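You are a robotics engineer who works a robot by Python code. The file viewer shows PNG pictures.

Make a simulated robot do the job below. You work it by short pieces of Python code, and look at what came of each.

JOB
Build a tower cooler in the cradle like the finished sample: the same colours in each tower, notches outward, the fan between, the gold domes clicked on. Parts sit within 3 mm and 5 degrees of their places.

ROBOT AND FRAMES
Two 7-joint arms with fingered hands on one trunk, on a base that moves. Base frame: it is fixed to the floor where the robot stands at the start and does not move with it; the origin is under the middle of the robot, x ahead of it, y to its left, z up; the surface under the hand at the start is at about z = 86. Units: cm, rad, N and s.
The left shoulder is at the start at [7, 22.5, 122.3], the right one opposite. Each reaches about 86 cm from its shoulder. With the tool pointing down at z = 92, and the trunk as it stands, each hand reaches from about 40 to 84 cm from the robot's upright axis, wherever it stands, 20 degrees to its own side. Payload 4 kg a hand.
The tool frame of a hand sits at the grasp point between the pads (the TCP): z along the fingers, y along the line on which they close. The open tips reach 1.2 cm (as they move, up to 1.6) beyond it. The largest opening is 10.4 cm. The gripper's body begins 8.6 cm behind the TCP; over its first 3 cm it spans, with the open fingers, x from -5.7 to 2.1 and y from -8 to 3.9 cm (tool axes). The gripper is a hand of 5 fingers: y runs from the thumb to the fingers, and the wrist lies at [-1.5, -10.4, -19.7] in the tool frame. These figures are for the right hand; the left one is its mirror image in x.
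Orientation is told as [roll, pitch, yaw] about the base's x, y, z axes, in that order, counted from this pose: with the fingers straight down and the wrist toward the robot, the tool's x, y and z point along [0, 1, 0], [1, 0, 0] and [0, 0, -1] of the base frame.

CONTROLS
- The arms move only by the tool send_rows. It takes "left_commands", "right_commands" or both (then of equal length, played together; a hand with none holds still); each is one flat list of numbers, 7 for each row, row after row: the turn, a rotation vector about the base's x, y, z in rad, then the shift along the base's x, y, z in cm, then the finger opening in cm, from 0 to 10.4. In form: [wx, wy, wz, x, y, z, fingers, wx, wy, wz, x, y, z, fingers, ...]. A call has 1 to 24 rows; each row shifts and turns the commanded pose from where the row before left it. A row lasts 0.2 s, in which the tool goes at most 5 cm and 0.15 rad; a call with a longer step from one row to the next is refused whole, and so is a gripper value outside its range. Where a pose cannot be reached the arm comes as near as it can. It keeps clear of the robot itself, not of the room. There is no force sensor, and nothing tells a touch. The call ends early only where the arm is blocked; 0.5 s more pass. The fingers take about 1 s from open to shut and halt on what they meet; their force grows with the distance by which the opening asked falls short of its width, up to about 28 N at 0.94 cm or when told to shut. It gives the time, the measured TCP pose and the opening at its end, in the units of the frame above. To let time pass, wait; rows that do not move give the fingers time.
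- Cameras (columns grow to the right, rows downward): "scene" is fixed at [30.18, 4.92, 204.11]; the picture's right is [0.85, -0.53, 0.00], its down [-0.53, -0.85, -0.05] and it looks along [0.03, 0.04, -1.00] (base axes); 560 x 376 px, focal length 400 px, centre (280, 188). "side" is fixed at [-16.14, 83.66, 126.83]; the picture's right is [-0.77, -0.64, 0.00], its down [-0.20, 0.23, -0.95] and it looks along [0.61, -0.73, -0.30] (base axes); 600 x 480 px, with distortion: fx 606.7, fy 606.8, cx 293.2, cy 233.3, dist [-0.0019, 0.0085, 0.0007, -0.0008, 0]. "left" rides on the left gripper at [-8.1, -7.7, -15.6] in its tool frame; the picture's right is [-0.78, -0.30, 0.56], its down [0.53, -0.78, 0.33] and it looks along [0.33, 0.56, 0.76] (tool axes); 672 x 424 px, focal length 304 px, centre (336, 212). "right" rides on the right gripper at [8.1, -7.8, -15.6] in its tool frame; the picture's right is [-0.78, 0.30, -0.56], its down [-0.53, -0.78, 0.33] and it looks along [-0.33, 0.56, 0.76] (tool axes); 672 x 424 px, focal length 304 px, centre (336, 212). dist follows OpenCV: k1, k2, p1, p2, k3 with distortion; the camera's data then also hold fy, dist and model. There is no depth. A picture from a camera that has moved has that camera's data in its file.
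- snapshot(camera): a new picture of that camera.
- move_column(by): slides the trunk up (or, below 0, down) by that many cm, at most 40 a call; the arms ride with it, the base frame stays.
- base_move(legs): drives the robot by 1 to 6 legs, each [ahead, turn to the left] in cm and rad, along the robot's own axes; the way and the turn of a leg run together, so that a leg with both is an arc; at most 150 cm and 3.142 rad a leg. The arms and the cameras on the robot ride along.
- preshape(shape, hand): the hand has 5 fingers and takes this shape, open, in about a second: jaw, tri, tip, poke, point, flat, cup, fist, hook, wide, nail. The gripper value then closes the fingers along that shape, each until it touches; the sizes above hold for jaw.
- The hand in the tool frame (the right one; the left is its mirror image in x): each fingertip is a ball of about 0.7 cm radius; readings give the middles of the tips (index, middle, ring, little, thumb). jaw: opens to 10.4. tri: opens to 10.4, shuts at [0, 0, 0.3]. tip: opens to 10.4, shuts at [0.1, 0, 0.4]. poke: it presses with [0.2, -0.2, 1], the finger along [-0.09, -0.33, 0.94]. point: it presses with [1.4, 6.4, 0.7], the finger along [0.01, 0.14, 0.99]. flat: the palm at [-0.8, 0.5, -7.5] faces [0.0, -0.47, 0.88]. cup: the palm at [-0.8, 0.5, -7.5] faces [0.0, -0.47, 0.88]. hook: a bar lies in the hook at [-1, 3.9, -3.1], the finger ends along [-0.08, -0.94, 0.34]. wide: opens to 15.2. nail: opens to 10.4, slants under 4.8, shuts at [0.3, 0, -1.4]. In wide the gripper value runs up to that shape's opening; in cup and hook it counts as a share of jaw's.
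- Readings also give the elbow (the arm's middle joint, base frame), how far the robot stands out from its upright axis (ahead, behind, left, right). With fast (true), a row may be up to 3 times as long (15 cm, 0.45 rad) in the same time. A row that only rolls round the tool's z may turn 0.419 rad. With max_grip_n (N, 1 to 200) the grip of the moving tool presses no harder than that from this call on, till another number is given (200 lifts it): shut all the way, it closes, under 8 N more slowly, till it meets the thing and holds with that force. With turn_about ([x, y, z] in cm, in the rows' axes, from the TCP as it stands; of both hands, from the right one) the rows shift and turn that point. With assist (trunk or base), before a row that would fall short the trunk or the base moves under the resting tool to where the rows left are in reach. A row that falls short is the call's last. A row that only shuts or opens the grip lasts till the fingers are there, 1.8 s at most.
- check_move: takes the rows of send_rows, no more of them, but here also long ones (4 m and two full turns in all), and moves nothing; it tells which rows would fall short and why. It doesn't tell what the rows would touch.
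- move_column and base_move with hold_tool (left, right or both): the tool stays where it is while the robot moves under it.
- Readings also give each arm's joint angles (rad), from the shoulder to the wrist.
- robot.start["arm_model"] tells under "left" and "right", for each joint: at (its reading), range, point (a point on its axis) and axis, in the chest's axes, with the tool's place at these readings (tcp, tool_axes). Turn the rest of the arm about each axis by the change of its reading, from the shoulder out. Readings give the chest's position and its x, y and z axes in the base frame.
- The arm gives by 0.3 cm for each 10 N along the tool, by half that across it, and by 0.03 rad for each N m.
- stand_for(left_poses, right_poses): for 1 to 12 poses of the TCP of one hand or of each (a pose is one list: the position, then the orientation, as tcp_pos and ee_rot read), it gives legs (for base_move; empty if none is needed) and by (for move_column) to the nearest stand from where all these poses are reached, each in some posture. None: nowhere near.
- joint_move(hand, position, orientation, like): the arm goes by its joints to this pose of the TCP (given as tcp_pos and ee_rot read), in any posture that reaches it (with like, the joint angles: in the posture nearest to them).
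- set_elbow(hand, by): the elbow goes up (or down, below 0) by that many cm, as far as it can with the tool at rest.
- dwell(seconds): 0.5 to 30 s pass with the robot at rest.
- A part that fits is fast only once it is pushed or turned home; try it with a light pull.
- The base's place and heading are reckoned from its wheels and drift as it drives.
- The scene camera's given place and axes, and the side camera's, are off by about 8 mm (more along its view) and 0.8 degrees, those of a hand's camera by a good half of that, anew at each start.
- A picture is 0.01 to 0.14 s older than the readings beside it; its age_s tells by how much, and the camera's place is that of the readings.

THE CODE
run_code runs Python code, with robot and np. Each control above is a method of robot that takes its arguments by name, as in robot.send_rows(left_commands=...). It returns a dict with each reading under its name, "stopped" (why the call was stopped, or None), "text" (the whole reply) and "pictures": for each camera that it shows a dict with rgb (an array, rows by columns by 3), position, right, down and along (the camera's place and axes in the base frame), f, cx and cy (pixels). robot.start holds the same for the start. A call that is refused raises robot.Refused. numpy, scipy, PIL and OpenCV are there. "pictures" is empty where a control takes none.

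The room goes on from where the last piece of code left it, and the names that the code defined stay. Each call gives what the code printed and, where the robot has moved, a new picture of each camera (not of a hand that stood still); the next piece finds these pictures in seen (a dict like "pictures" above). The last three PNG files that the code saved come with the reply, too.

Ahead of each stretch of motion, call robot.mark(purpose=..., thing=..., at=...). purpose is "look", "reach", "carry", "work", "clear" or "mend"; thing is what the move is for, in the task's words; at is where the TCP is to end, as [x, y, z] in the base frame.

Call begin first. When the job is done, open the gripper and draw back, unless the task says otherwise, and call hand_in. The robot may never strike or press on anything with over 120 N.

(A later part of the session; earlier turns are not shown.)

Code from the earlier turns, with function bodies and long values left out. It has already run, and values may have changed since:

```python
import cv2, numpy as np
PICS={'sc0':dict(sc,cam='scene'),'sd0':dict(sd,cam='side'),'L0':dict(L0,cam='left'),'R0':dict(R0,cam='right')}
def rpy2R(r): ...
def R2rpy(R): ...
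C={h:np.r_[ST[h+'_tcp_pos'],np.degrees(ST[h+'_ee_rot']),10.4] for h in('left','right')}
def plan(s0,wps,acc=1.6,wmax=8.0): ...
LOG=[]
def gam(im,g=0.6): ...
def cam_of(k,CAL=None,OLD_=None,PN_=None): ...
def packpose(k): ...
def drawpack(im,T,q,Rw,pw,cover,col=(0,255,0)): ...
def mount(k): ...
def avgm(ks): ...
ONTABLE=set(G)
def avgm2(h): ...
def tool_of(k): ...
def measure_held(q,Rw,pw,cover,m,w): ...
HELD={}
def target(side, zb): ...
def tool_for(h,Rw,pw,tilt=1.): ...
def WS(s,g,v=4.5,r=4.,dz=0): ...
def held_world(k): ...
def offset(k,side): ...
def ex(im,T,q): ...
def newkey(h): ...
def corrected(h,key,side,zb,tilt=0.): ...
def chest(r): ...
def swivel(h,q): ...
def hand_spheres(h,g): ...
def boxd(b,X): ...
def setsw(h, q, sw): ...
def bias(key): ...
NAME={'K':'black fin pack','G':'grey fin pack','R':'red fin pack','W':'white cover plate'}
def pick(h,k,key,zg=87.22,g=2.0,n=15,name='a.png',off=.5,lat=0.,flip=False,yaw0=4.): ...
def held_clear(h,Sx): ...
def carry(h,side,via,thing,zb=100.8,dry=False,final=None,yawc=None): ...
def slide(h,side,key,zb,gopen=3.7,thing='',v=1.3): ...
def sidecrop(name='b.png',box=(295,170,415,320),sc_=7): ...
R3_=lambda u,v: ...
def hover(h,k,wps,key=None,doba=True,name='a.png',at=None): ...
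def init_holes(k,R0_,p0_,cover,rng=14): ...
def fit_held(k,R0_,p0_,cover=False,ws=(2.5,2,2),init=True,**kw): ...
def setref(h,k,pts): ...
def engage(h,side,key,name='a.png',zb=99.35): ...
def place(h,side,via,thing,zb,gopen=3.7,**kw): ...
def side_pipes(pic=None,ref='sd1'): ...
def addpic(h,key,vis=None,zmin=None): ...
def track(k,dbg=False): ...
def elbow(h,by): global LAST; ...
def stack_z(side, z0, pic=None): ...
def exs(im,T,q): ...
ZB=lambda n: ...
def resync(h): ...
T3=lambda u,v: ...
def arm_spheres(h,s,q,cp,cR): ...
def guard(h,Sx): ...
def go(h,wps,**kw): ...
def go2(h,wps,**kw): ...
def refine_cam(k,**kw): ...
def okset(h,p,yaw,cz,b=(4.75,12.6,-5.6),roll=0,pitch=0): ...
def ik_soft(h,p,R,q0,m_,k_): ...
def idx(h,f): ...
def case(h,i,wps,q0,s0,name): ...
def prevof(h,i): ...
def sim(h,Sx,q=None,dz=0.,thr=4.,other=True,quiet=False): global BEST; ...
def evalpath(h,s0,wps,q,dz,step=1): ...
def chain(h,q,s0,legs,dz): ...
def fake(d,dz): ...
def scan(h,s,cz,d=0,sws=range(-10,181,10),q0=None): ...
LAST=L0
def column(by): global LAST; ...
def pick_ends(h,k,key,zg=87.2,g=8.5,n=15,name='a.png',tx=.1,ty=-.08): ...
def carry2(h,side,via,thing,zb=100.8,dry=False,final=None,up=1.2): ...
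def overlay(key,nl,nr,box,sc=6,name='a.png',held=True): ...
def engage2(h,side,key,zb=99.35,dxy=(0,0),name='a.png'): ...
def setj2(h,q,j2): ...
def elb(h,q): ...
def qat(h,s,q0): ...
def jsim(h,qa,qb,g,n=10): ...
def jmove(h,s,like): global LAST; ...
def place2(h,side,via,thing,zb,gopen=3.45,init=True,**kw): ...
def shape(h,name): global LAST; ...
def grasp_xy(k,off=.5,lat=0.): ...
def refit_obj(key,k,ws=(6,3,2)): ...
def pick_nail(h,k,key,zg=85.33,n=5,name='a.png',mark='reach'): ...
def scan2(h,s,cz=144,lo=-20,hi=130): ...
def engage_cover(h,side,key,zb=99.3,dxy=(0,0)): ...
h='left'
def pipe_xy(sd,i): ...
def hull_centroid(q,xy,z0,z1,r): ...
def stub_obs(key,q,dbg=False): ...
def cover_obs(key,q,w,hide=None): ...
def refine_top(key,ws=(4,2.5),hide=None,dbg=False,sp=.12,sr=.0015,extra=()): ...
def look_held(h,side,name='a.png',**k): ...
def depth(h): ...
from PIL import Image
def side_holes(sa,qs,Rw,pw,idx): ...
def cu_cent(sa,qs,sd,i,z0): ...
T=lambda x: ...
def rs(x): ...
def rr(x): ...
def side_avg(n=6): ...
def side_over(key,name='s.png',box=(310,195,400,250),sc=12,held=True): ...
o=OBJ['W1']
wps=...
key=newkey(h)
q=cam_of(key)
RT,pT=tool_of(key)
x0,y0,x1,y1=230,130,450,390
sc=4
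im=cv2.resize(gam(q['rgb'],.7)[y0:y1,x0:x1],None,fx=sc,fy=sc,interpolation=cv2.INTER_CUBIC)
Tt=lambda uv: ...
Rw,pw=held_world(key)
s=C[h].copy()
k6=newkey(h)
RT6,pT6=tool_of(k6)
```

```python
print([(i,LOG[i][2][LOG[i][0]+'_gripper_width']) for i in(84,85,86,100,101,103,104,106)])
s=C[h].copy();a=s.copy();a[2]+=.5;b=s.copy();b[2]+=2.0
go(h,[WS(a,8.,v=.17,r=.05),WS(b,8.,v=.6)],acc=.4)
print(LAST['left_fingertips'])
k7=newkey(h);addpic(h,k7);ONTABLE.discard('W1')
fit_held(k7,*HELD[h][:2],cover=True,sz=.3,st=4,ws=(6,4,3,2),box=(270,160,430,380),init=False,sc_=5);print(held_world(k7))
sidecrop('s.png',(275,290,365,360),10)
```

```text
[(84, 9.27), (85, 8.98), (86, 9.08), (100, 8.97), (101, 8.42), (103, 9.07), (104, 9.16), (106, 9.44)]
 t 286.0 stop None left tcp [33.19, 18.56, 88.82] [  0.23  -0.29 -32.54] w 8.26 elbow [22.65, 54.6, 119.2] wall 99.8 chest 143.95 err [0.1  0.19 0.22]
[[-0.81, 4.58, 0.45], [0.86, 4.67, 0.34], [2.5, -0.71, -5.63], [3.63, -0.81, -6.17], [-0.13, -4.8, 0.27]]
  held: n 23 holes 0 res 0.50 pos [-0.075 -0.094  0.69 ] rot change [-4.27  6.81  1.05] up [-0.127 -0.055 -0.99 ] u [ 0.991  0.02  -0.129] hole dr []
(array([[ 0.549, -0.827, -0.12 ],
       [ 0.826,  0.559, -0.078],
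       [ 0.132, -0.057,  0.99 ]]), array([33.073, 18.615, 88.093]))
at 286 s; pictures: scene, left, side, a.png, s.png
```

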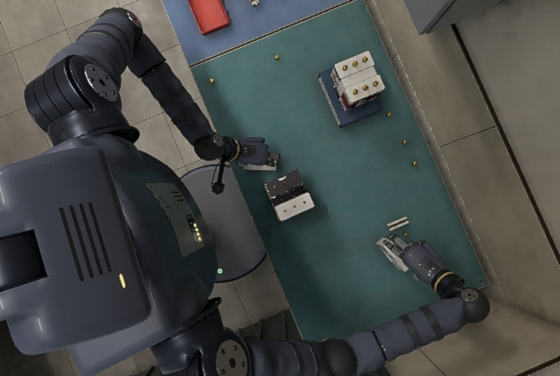

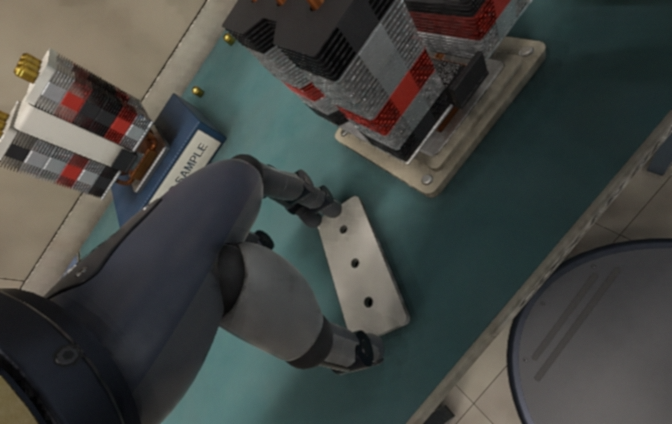

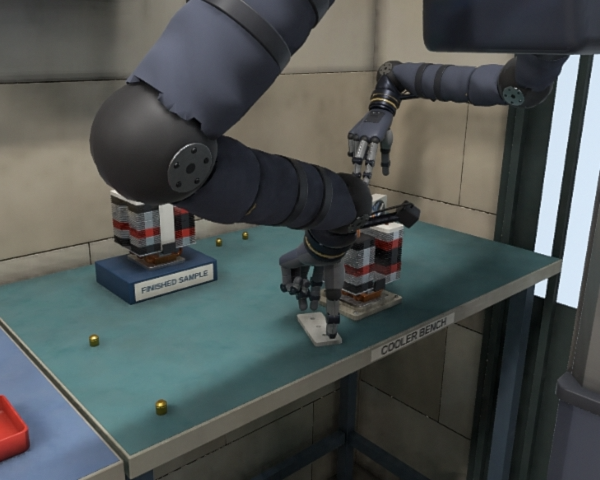

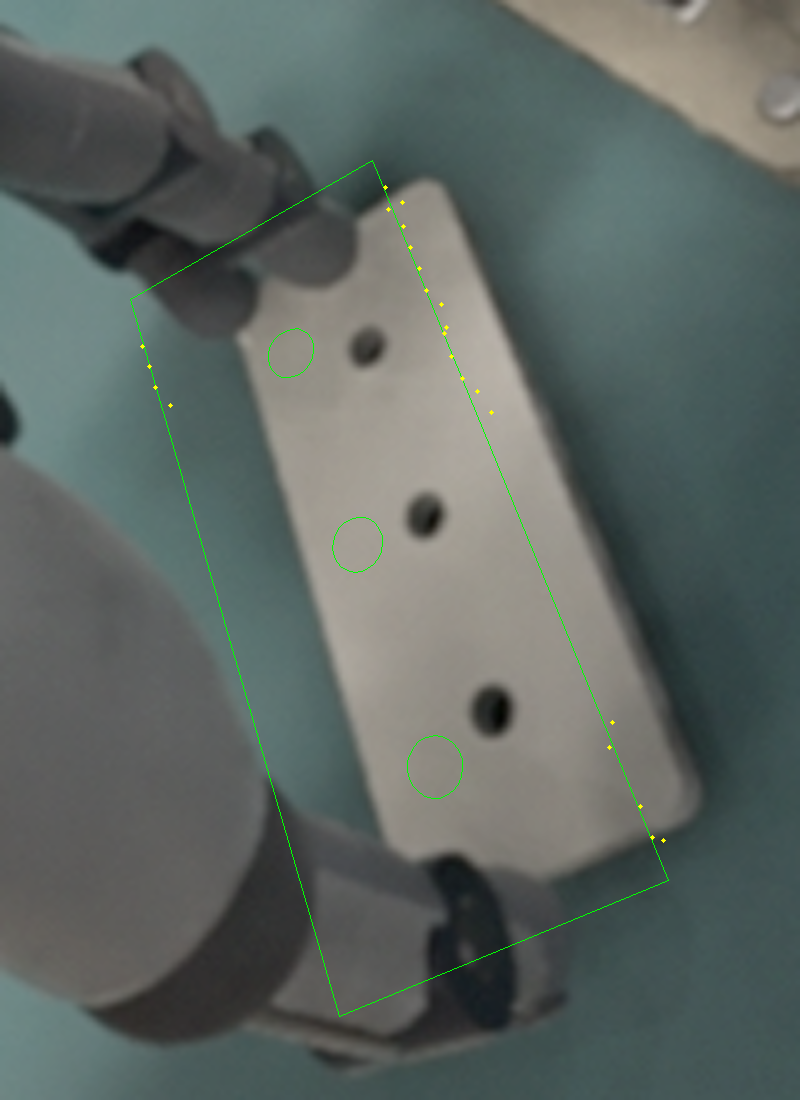

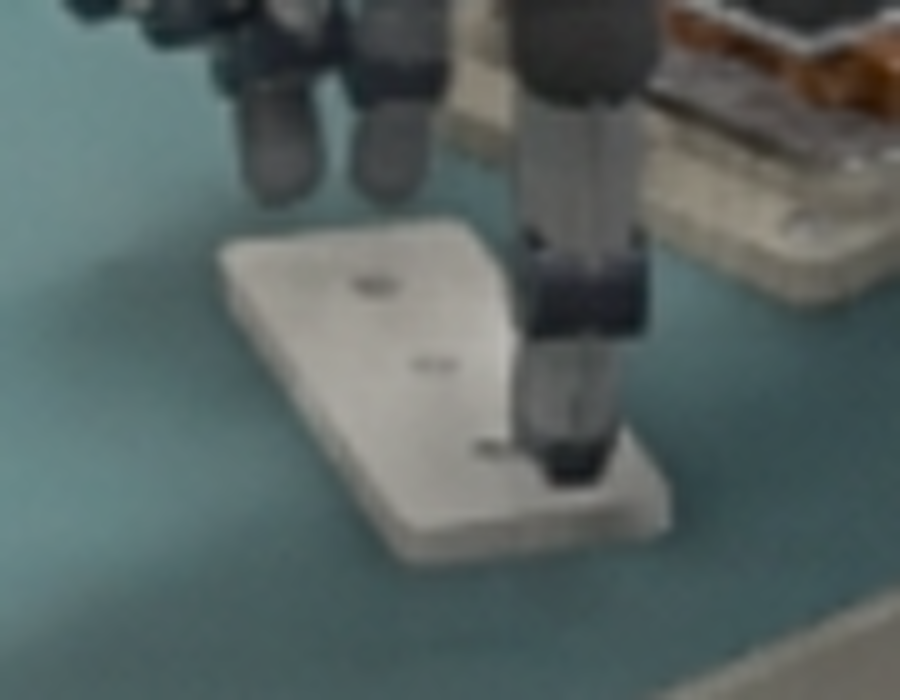

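```python
ONTABLE.add('W1');RT7,pT7=tool_of(k7)
Rw0,pw0=Rw.copy(),pw.copy()
fit_held(k7,RT7.T@Rw0,RT7.T@(pw0-pT7),cover=True,sz=.3,st=1.5,ws=(7,5,3,2),box=(270,160,430,380),init=False,sc_=5)
Rw,pw=held_world(k7);print(pw,pw0,'moved in tool frame',RT7.T@(pw-pw0),np.degrees(np.arctan2(Rw[1,0],Rw[0,0])))
Rw6,pw6=None,None
a=np.mean([robot.snapshot(camera='left')['pictures']['left']['rgb'].astype(float) for _ in range(8)],0).astype(np.uint8)
A=cv2.resize(gam(a,.55)[320:390,330:400],None,fx=10,fy=10,interpolation=cv2.INTER_CUBIC);B=cv2.resize(gam(a,.55)[170:240,285:355],None,fx=10,fy=10,interpolation=cv2.INTER_CUBIC)
Image.fromarray(np.hstack([A,B])).save('b.png')
A=cv2.resize(gam(PICS[k6]['rgb'],.55)[325:395,330:400],None,fx=10,fy=10,interpolation=cv2.INTER_CUBIC);B=cv2.resize(gam(PICS[k6]['rgb'],.55)[165:235,280:350],None,fx=10,fy=10,interpolation=cv2.INTER_CUBIC)
Cc=cv2.resize(gam(PICS['s'+k6]['rgb'],.65)[295:365,290:360],None,fx=10,fy=10,interpolation=cv2.INTER_CUBIC)
Image.fromarray(np.hstack([A,B,Cc])).save('c.png')
```

```text
held: n 48 holes 0 res 0.09 pos [-0.151  0.017  2.858] rot change [0.03 0.47 1.41] up [-0.012  0.009 -1.   ] u [ 1.     0.029 -0.011] hole dr []
[33.139 18.49  85.926] [33.059 18.383 85.805] moved in tool frame [ 0.133  0.011 -0.12 ] 55.848080071968916
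at 286 s; pictures: a.png, b.png
```

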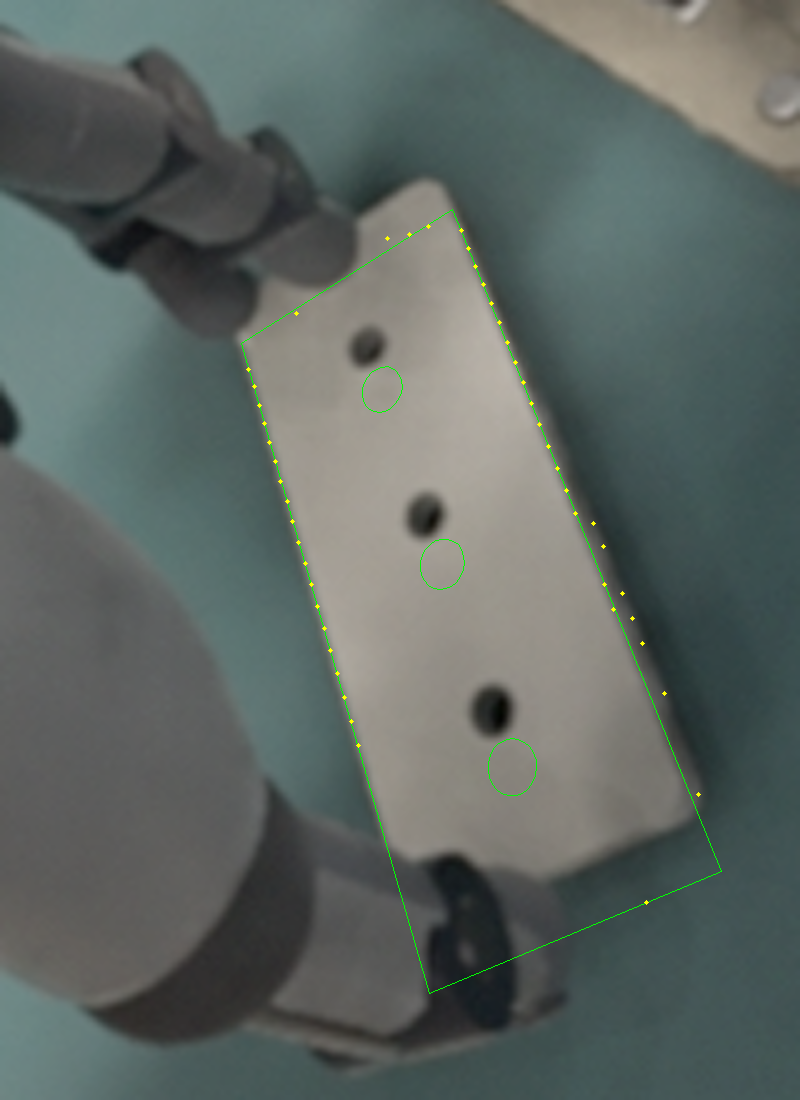

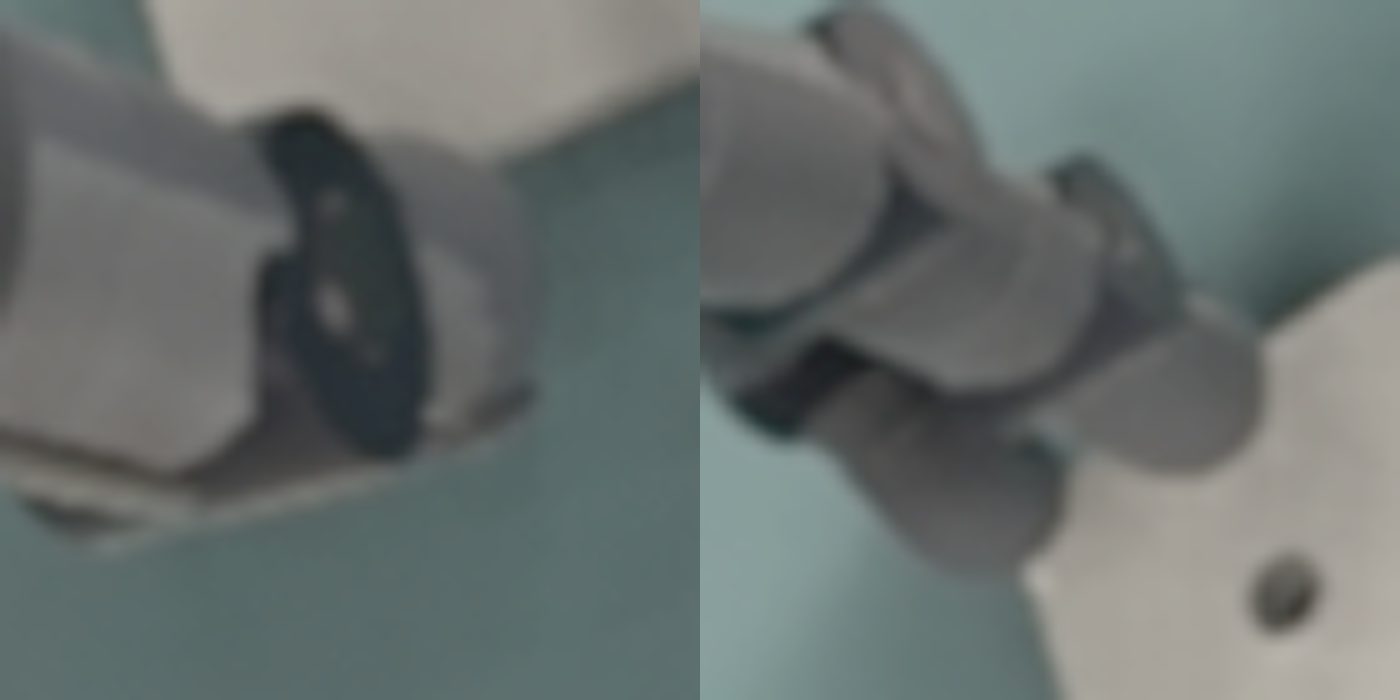

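```python
fit_held(k7,RT7.T@Rw,RT7.T@(pw-pT7)+[0,.8,0],cover=True,sz=.3,st=1.5,ws=(4,3,2,2),box=(270,160,430,380),init=False,sc_=5)
Rw,pw=held_world(k7);H7=HELD[h];print(pw,np.degrees(np.arctan2(Rw[1,0],Rw[0,0])))
for _ in range(2): fit_held(k6,RT6.T@Rw0,RT6.T@(pw0-pT6)+[0,0,-.25],cover=True,sz=.5,st=3,ws=(4,3,2,1.5,1.5),box=(270,160,430,380),init=False,sc_=5,name='b.png')
HELD[h]=H7
for i in(76,84,100,103,104,106,len(LOG)-3,len(LOG)-2,len(LOG)-1):
    hh,c,r=LOG[i];R_=rpy2R(np.array(r[hh+'_ee_rot']));tp=np.array(r[hh+'_fingertips'])[[0,1,4]];print(i,hh,'y-axis rise %.2f deg'%np.degrees(R_[2,1]),'x-axis rise %.2f'%np.degrees(R_[2,0]),'tip heights',(r[hh+'_tcp_pos'][2]+(tp@R_.T)[:,2]-85.94).round(2),'preload %.2f'%(r[hh+'_tcp_pos'][2]-c[2]))
```

```text
held: n 71 holes 3 res 0.16 pos [-0.156  0.775  2.893] rot change [-0.47 -0.06  0.3 ] up [-0.011  0.001 -1.   ] u [ 0.999  0.034 -0.011] hole dr [np.float64(-0.4), np.float64(-0.5), np.float64(-0.48)]
[33.776 18.079 85.895] 55.552222816776656
  held: n 72 holes 3 res 0.09 pos [-0.043 -0.013  1.121] rot change [0.04 0.18 0.92] up [-0.008  0.017 -1.   ] u [ 1.     0.018 -0.008] hole dr [np.float64(-0.28), np.float64(-0.45), np.float64(-0.38)]
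  held: n 72 holes 3 res 0.09 pos [-0.043 -0.013  1.121] rot change [0.04 0.18 0.92] up [-0.008  0.017 -1.   ] u [ 1.     0.018 -0.008] hole dr [np.float64(-0.28), np.float64(-0.45), np.float64(-0.38)]
76 right y-axis rise 0.17 deg x-axis rise 0.52 tip heights [0.91 0.98 0.98] preload 0.48
84 right y-axis rise 1.09 deg x-axis rise -0.34 tip heights [0.94 0.88 0.84] preload 0.46
100 left y-axis rise 1.37 deg x-axis rise 0.46 tip heights [0.86 0.94 0.82] preload 0.61
103 left y-axis rise 0.86 deg x-axis rise 0.34 tip heights [0.74 0.88 0.85] preload 0.75
104 left y-axis rise 0.69 deg x-axis rise 0.29 tip heights [0.91 0.93 0.85] preload 0.83
106 left y-axis rise 0.40 deg x-axis rise 0.23 tip heights [0.82 0.8  0.82] preload 0.51
115 left y-axis rise 0.17 deg x-axis rise 0.06 tip heights [3.29 3.1  3.35] preload 0.17
116 left y-axis rise 0.74 deg x-axis rise 0.29 tip heights [0.83 0.98 0.75] preload 0.50
117 left y-axis rise 0.29 deg x-axis rise 0.23 tip heights [2.45 2.57 2.59] preload 0.22
at 286 s; pictures: a.png, b.png
```

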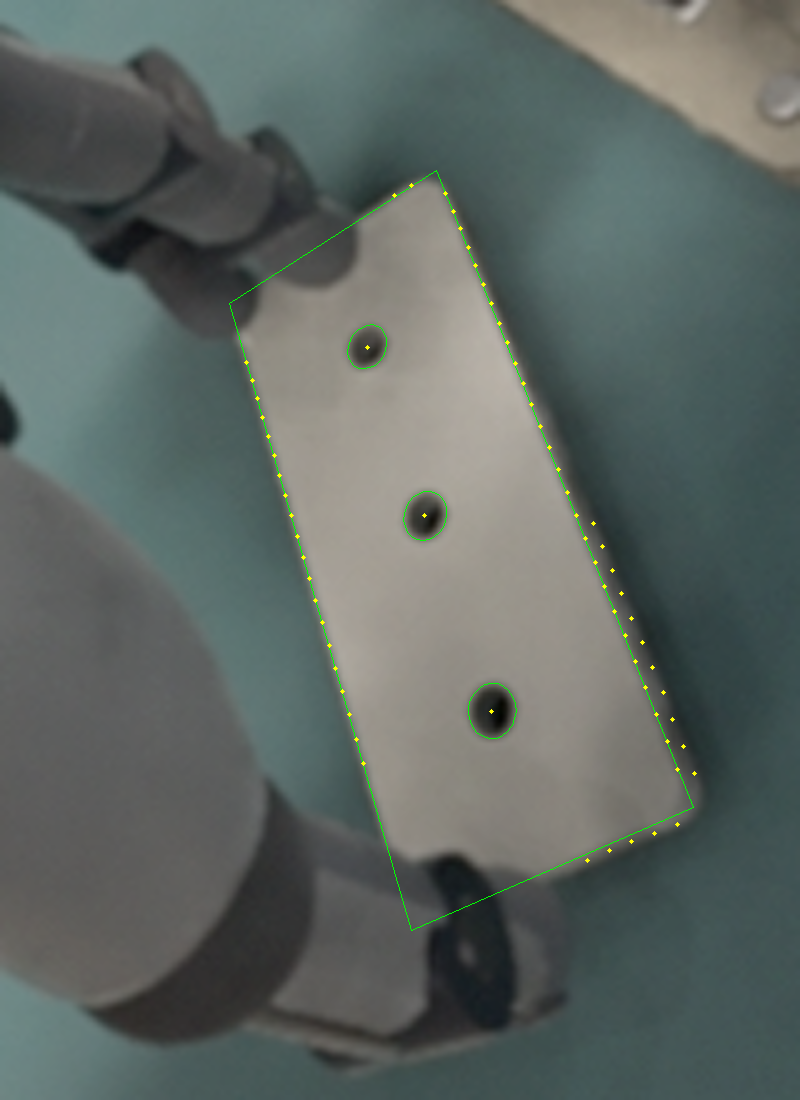

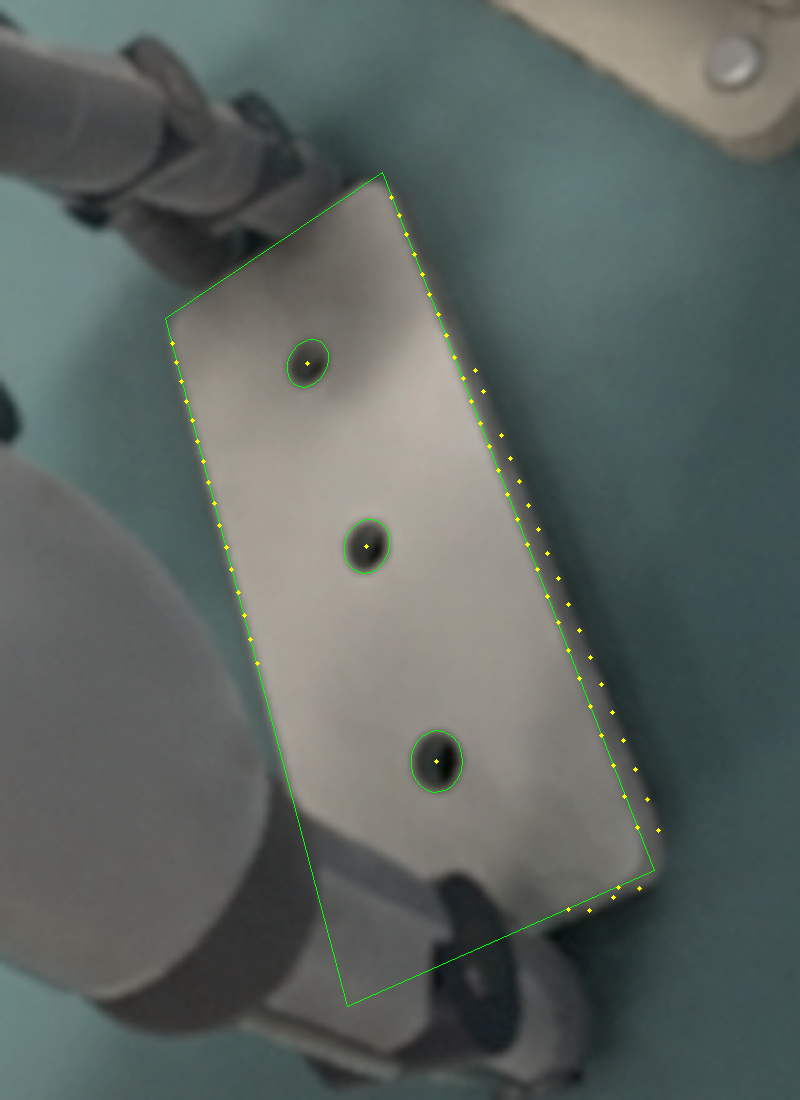

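```python
Rw,pw=held_world(k7);yaw=np.degrees(np.arctan2(Rw[1,0],Rw[0,0]))-90
s=C[h].copy();s[:2]+=(pw-pT7)[:2];s[2]=86.52;s[4]=1.5;s[5]+=yaw-np.degrees(R2rpy(RT7))[2];print(s)
robot.mark(purpose='mend',thing=NAME['W'],at=[float(v) for v in s[:3]])
go2(h,[WS(s,10.3,v=.7,dz=1.9,r=.1),WS(s,10.3,v=.25,dz=1.5,r=.1),WS(s,10.3,v=.6)],tail=8.0,n=5,acc=.7)
print(LAST['left_fingertips'])
k8=newkey(h);addpic(h,k8);RT8,pT8=tool_of(k8)
for _ in range(1): fit_held(k8,RT8.T@Rw,RT8.T@(pw-pT8),cover=True,sz=.5,st=3,ws=(6,4,3,2,1.5,1.5),box=(270,160,430,380),init=False,sc_=5)
Rh,ph=HELD[h][:2];print('table at fingers %.2f thumb %.2f'%(ph[2]+Rh[1,2]*5.4,ph[2]-Rh[1,2]*5.4))
```

```text
[ 33.682  17.827  86.52    0.      1.5   -34.481   8.   ]
 t 288.9 stop None left tcp [33.98, 17.7, 87.04] [  0.34  -0.11 -34.49] w 9.34 elbow [23.52, 53.29, 118.95] wall 98.6 chest 144.14 err [ 0.3  -0.13  0.52]
[[-0.86, 5.21, 0.35], [0.88, 5.48, 0.31], [2.49, -0.64, -5.59], [3.61, -0.74, -6.27], [0.13, -5.52, 0.29]]
  held: n 68 holes 3 res 0.14 pos [ 0.18  -0.145  1.156] rot change [ 0.05 -0.36  0.69] up [-0.004 -0.002 -1.   ] u [ 1.     0.007 -0.004] hole dr [np.float64(-0.37), np.float64(-0.47), np.float64(-0.39)]
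table at fingers 1.14 thumb 1.17
at 289 s; pictures: scene, left, side, a.png
```

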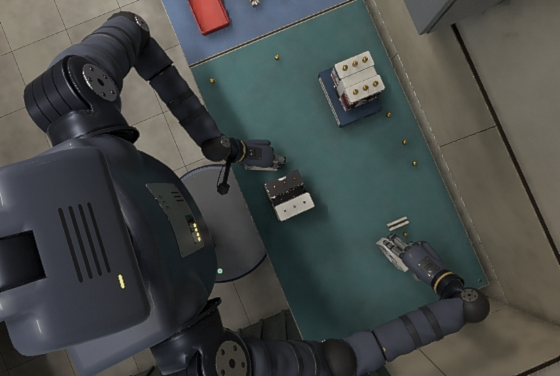

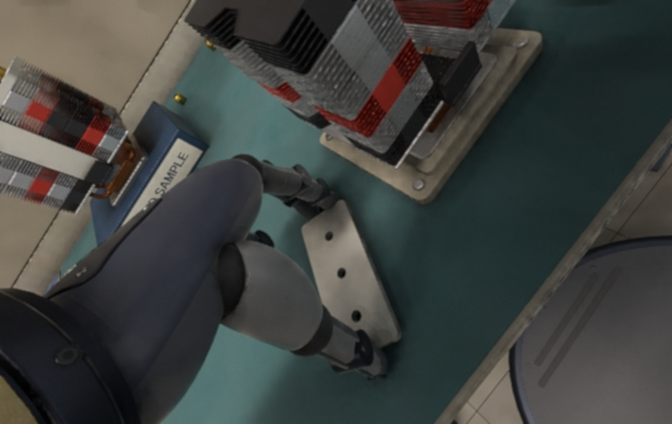

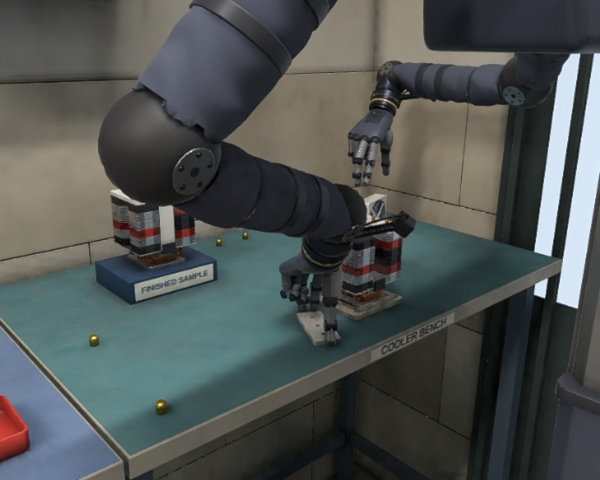

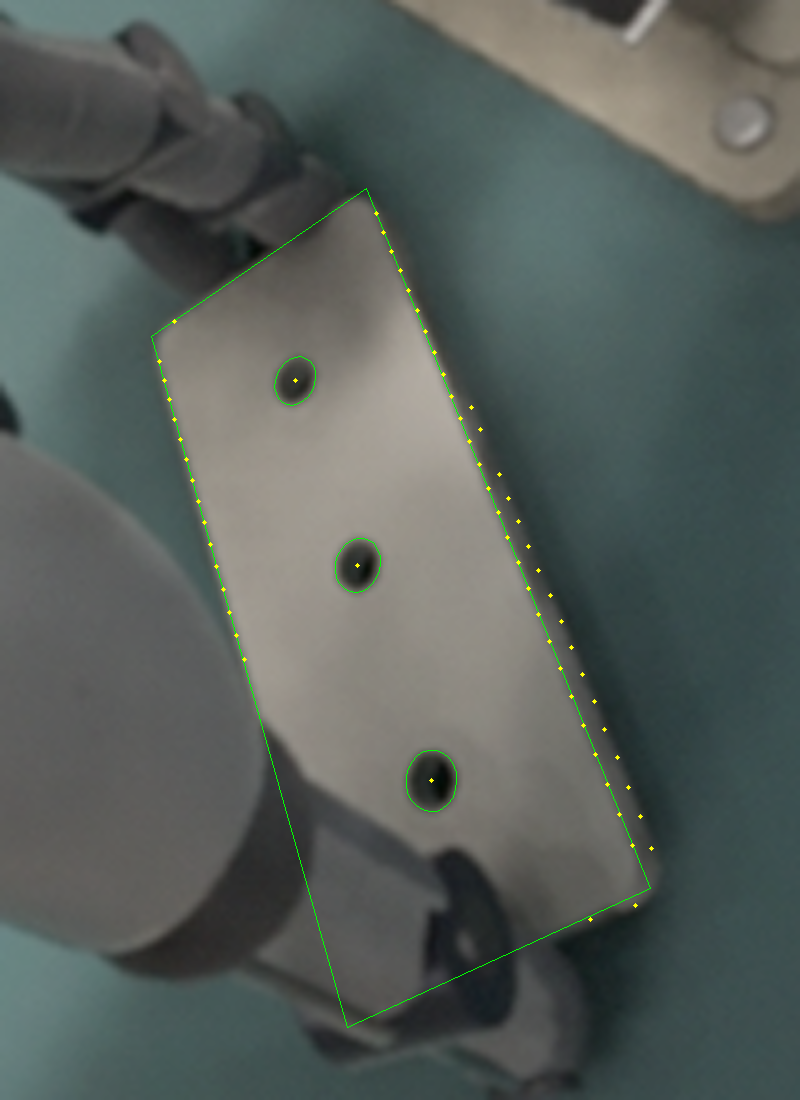

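```python
s=C[h].copy();s[2]=86.12;s[4]=.8
go(h,[WS(s,8.,v=.3)],acc=.5)
print(LAST['left_fingertips'])
k9=newkey(h);addpic(h,k9)
fit_held(k9,*HELD[h][:2],cover=True,sz=.5,st=3,ws=(4,3,2,1.5,1.5),box=(270,160,430,380),init=False,sc_=5)
Rh,ph=HELD[h][:2];print('table at fingers %.2f thumb %.2f'%(ph[2]+Rh[1,2]*5.4,ph[2]-Rh[1,2]*5.4))
```

```text
t 289.7 stop None left tcp [33.95, 17.62, 86.96] [  0.29  -0.69 -34.66] w 9.26 elbow [23.42, 53.39, 118.84] wall 98.7 chest 143.94 err [ 0.27 -0.21  0.84]
[[-0.81, 5.16, 0.36], [0.9, 5.39, 0.24], [2.5, -0.69, -6.3], [3.54, -0.78, -6.82], [0.13, -5.52, 0.29]]
  held: n 67 holes 3 res 0.12 pos [ 0.19  -0.167  1.053] rot change [ 0.91 -0.16 -0.06] up [-0.001  0.013 -1.   ] u [ 1.     0.006 -0.001] hole dr [np.float64(-0.31), np.float64(-0.43), np.float64(-0.39)]
table at fingers 1.13 thumb 0.98
at 290 s; pictures: scene, side, a.png
```

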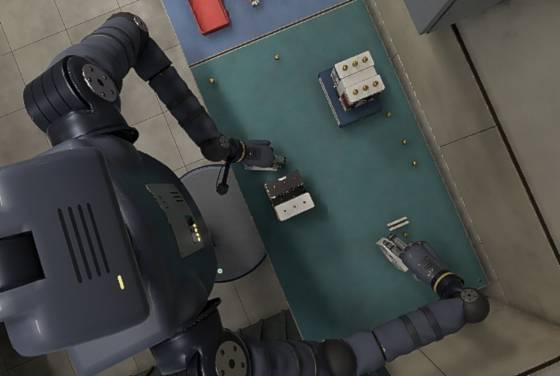

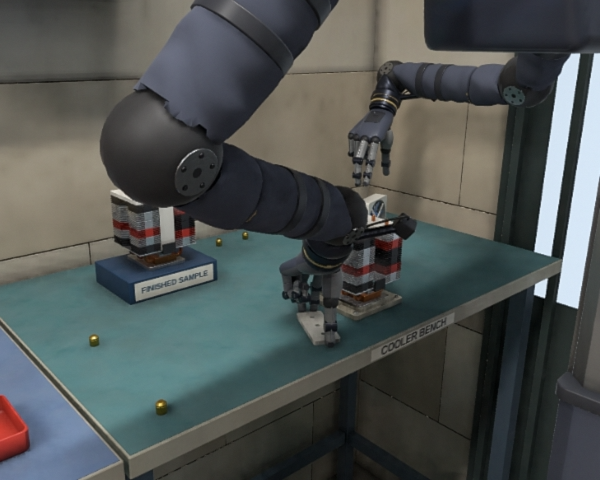

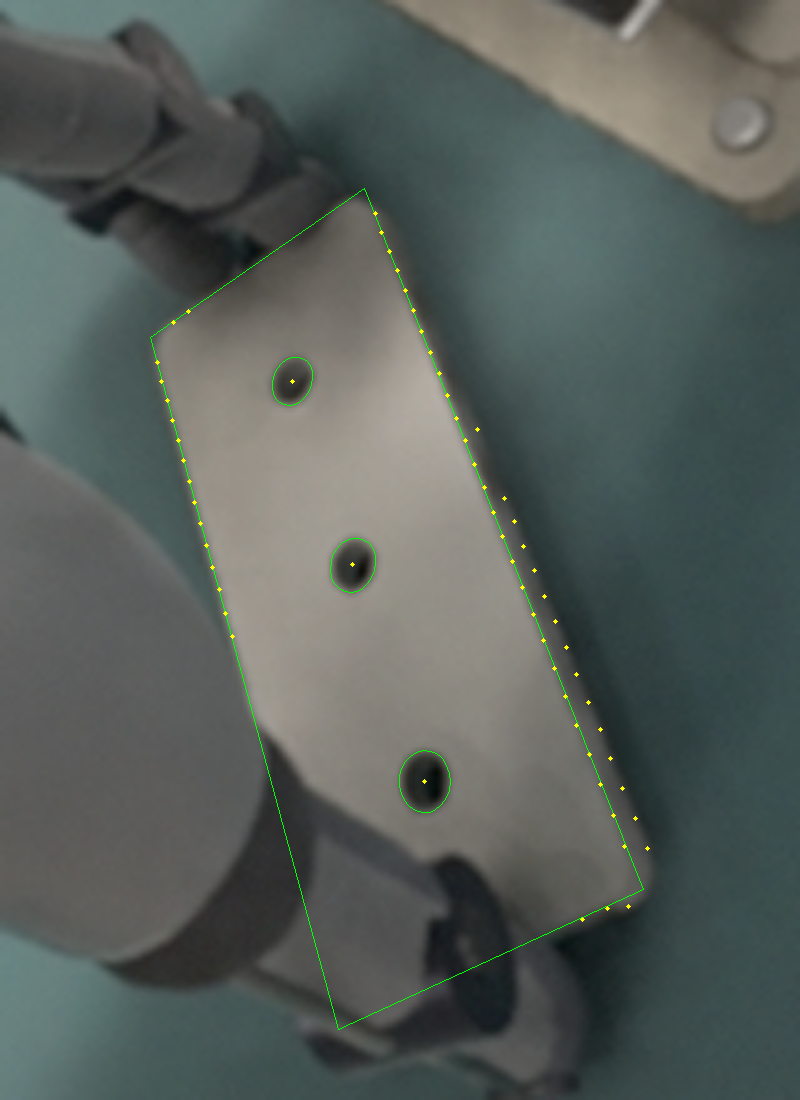

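```python
s=C[h].copy();a=s.copy();a[:3]+=[.17,-.3,.7];a[4]=-.5;b=a.copy();b[2]+=1.6
go(h,[WS(a,8.,v=.4,r=.05),WS(b,8.,v=.7)],acc=.5)
print(LAST['left_fingertips'])
k10=newkey(h);addpic(h,k10);H9=HELD[h]
fit_held(k10,*HELD[h][:2],cover=True,sz=.3,st=4,ws=(6,4,3,2,1.5),box=(270,160,430,380),init=False,sc_=5);print(held_world(k10))
sidecrop('s.png',(275,290,365,360),10)
```

```text
t 291.2 stop None left tcp [33.84, 17.7, 88.73] [  0.4   -0.46 -34.72] w 9.27 elbow [23.47, 54.13, 119.4] wall 99.5 chest 144.08 err [-0.01  0.17  0.31]
[[-0.86, 5.1, 0.37], [0.81, 5.12, 0.36], [2.49, -0.49, -6.35], [3.69, -0.61, -6.92], [0.07, -5.61, 0.31]]
  held: n 76 holes 3 res 0.38 pos [ 0.139 -0.28   1.13 ] rot change [-0.58 -1.39 -0.44] up [ 0.023  0.003 -1.   ] u [ 1.    -0.002  0.023] hole dr [np.float64(-0.33), np.float64(-0.36), np.float64(-0.24)]
(array([[ 0.57 , -0.821,  0.006],
       [ 0.821,  0.57 ,  0.016],
       [-0.016, -0.005,  1.   ]]), array([33.761, 18.034, 87.748]))
at 291 s; pictures: scene, left, side, a.png, s.png
```

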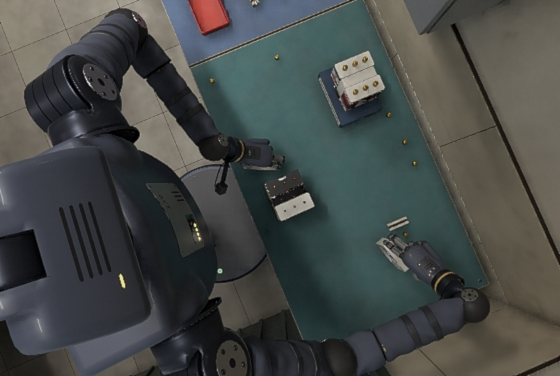

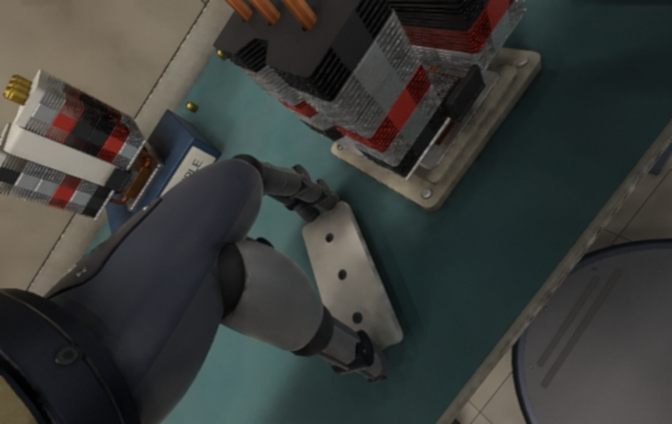

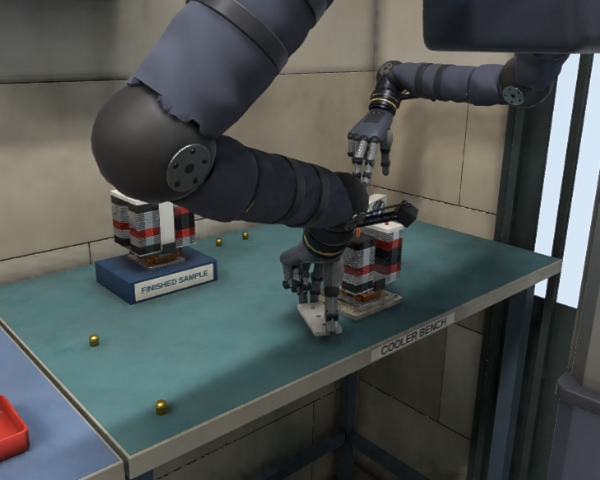

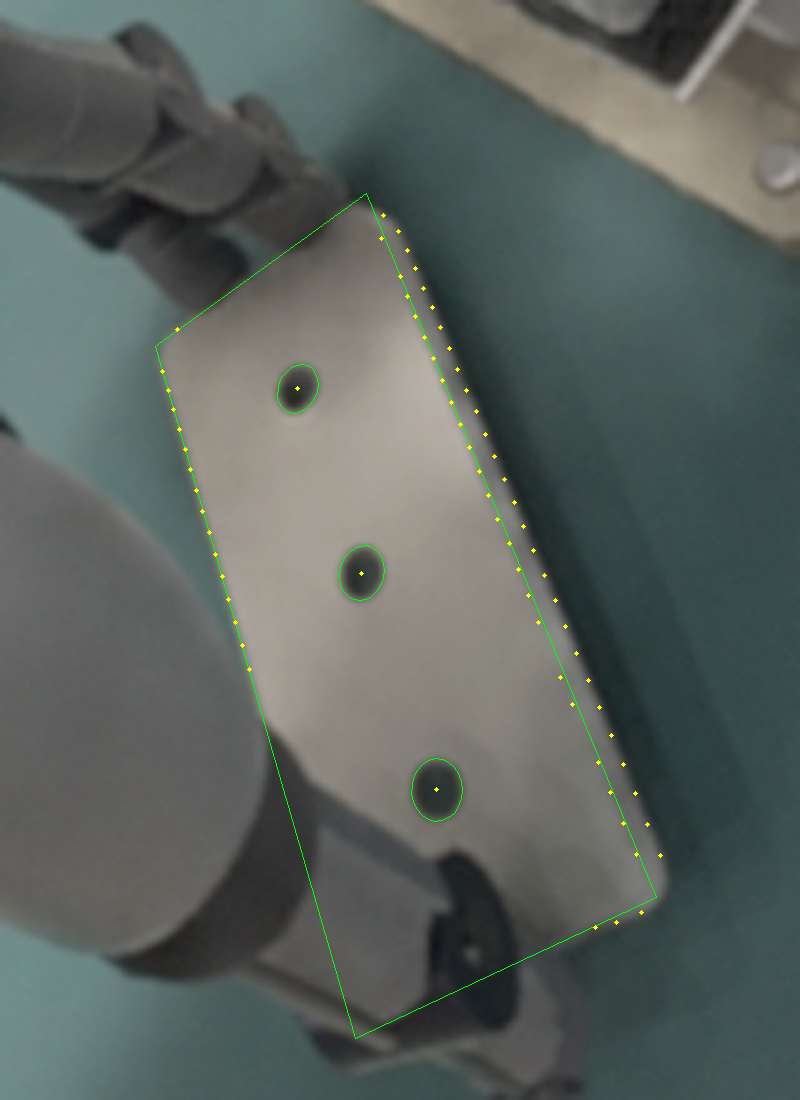

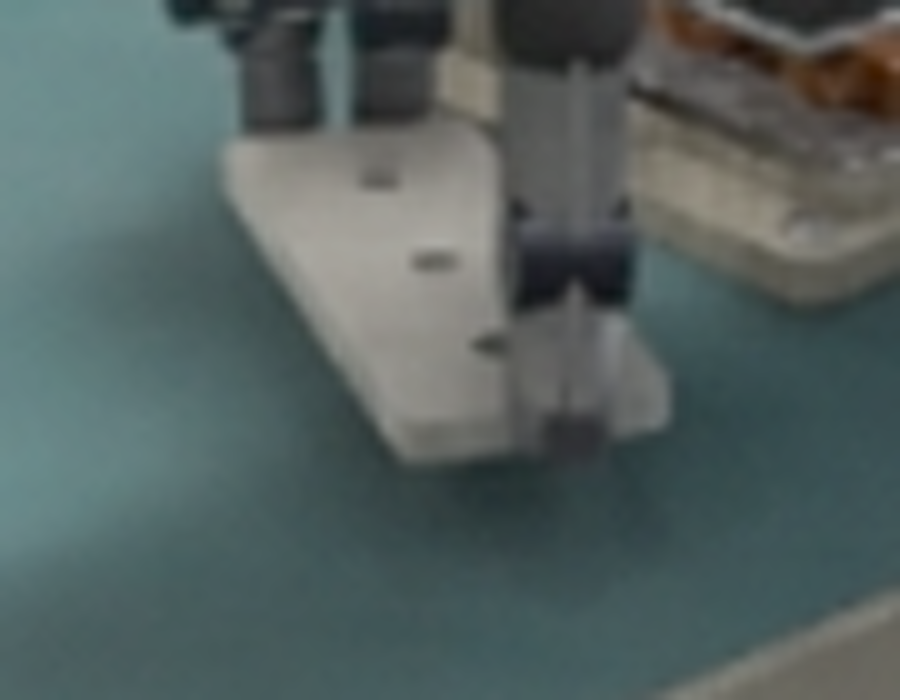

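```python
ONTABLE.discard('W1');g=C[h][6]
Rt,pt=target(1,100.7);Rh,ph,_=HELD[h]
sT=tool_for(h,Rt,pt,tilt=1)
if abs(sT[5]+9)>90:
    HELD[h]=(Rh@np.diag([-1.,-1,1]),ph,True);sT=tool_for(h,Rt,pt,tilt=1)
sT[:3]-=[0.,.15,.2];print(sT)
v1=C[h].copy();v1[:3]=[34.3,17.2,101.5];v1[5]=-20
v2=sT.copy();v2[:3]+=[-.2,1.8,1.0]
wps=[WS(v1,g,v=2.6,r=3.5),WS(v2,g,v=2.0,r=1.2),WS(sT,g,v=.8)]
Sx=plan(C[h],wps,acc=.6);sim(h,Sx);held_clear(h,Sx);print(evalpath(h,C[h],wps,LAST[h+'_joint angles'],0)[1],len(Sx));print(Sx[:,[0,1,2,5]].round(1))
```

```text
[ 36.325   8.425 101.627   1.335  -0.19   -9.336]
  sim left 13 rows ikerr 0.001 sw 30 elbow [ 25.  41. 114.] q2 0.30 near limits {4: 0.19} {'table/hand': (1.5, 1), 'plates/hand': (1.4, 13), 'plates/palm': (2.8, 1), 'cooler/hand': (0.9, 13)}
  load clearance {'plates': (1.4, 13), 'cooler': (0.3, 13)}
{'wall': 41.68, 'torso': 5.76, 'j4': 0.19, 'j6': 0.26, 'j2': 0.3, 'obs': 9.03, 'err': 0.0, 'jo': 1.07} 14
[[ 33.9  17.5  88.4 -34.5]
 [ 33.9  17.5  88.9 -34. ]
 [ 33.9  17.5  89.9 -32.9]
 [ 34.   17.4  91.5 -31.1]
 [ 34.   17.4  93.7 -28.6]
 [ 34.1  17.3  96.3 -25.8]
 [ 34.2  17.2  98.8 -22.9]
 [ 34.5  16.2 100.9 -19.3]
 [ 35.   14.4 101.9 -15.8]
 [ 35.5  12.5 102.3 -12.9]
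 [ 36.   10.8 102.5 -10.3]
 [ 36.2   9.5 102.2  -9.4]
 [ 36.3   8.8 101.8  -9.3]
 [ 36.3   8.4 101.6  -9.3]]
at 291 s; pictures: none, as the robot has not moved
```

```python
robot.mark(purpose='carry',thing=NAME['W'],at=[float(sT[0]),float(sT[1]),99.6])
go(h,wps,acc=.6);print(LAST['left_fingertips'])
key,(d,e)=look_held(h,1,name='a.png',ws=(4,3,2,1.5),sz=.2,st=3,init=False,box=(270,150,480,380))
sa,qs=side_over(key)
```

```text
t 294.2 stop None left tcp [36.5, 8.53, 101.76] [ 1.43 -0.34 -9.51] w 8.04 elbow [26.02, 41.19, 114.17] wall 87.1 chest 144.03 err [0.18 0.11 0.13]
[[-0.82, 4.69, 0.38], [0.83, 4.75, 0.44], [2.48, -0.77, -5.51], [3.55, -0.79, -6.18], [-0.02, -4.77, 0.28]]
  top: stubs 3 edges 37 res [ 0.  -0.5  0.  -0.1 -0.1  0.3] 0.37 PN [ 0.01 -0.02 -0.13] [0.12 0.06 0.04] tool-cmd [0.13 0.11 0.23]
  held: n 5 holes 0 res 0.55 pos [ 0.199 -0.307  1.125] rot change [ 0.07 -0.13  0.8 ] up [ 0.026  0.005 -1.   ] u [-1.    -0.012 -0.026] hole dr []
  need shift [-0.12  -0.027] turn [0.06 0.12 1.21] bottom z 100.73
at 294 s; pictures: scene, left, side, a.png, s.png
```

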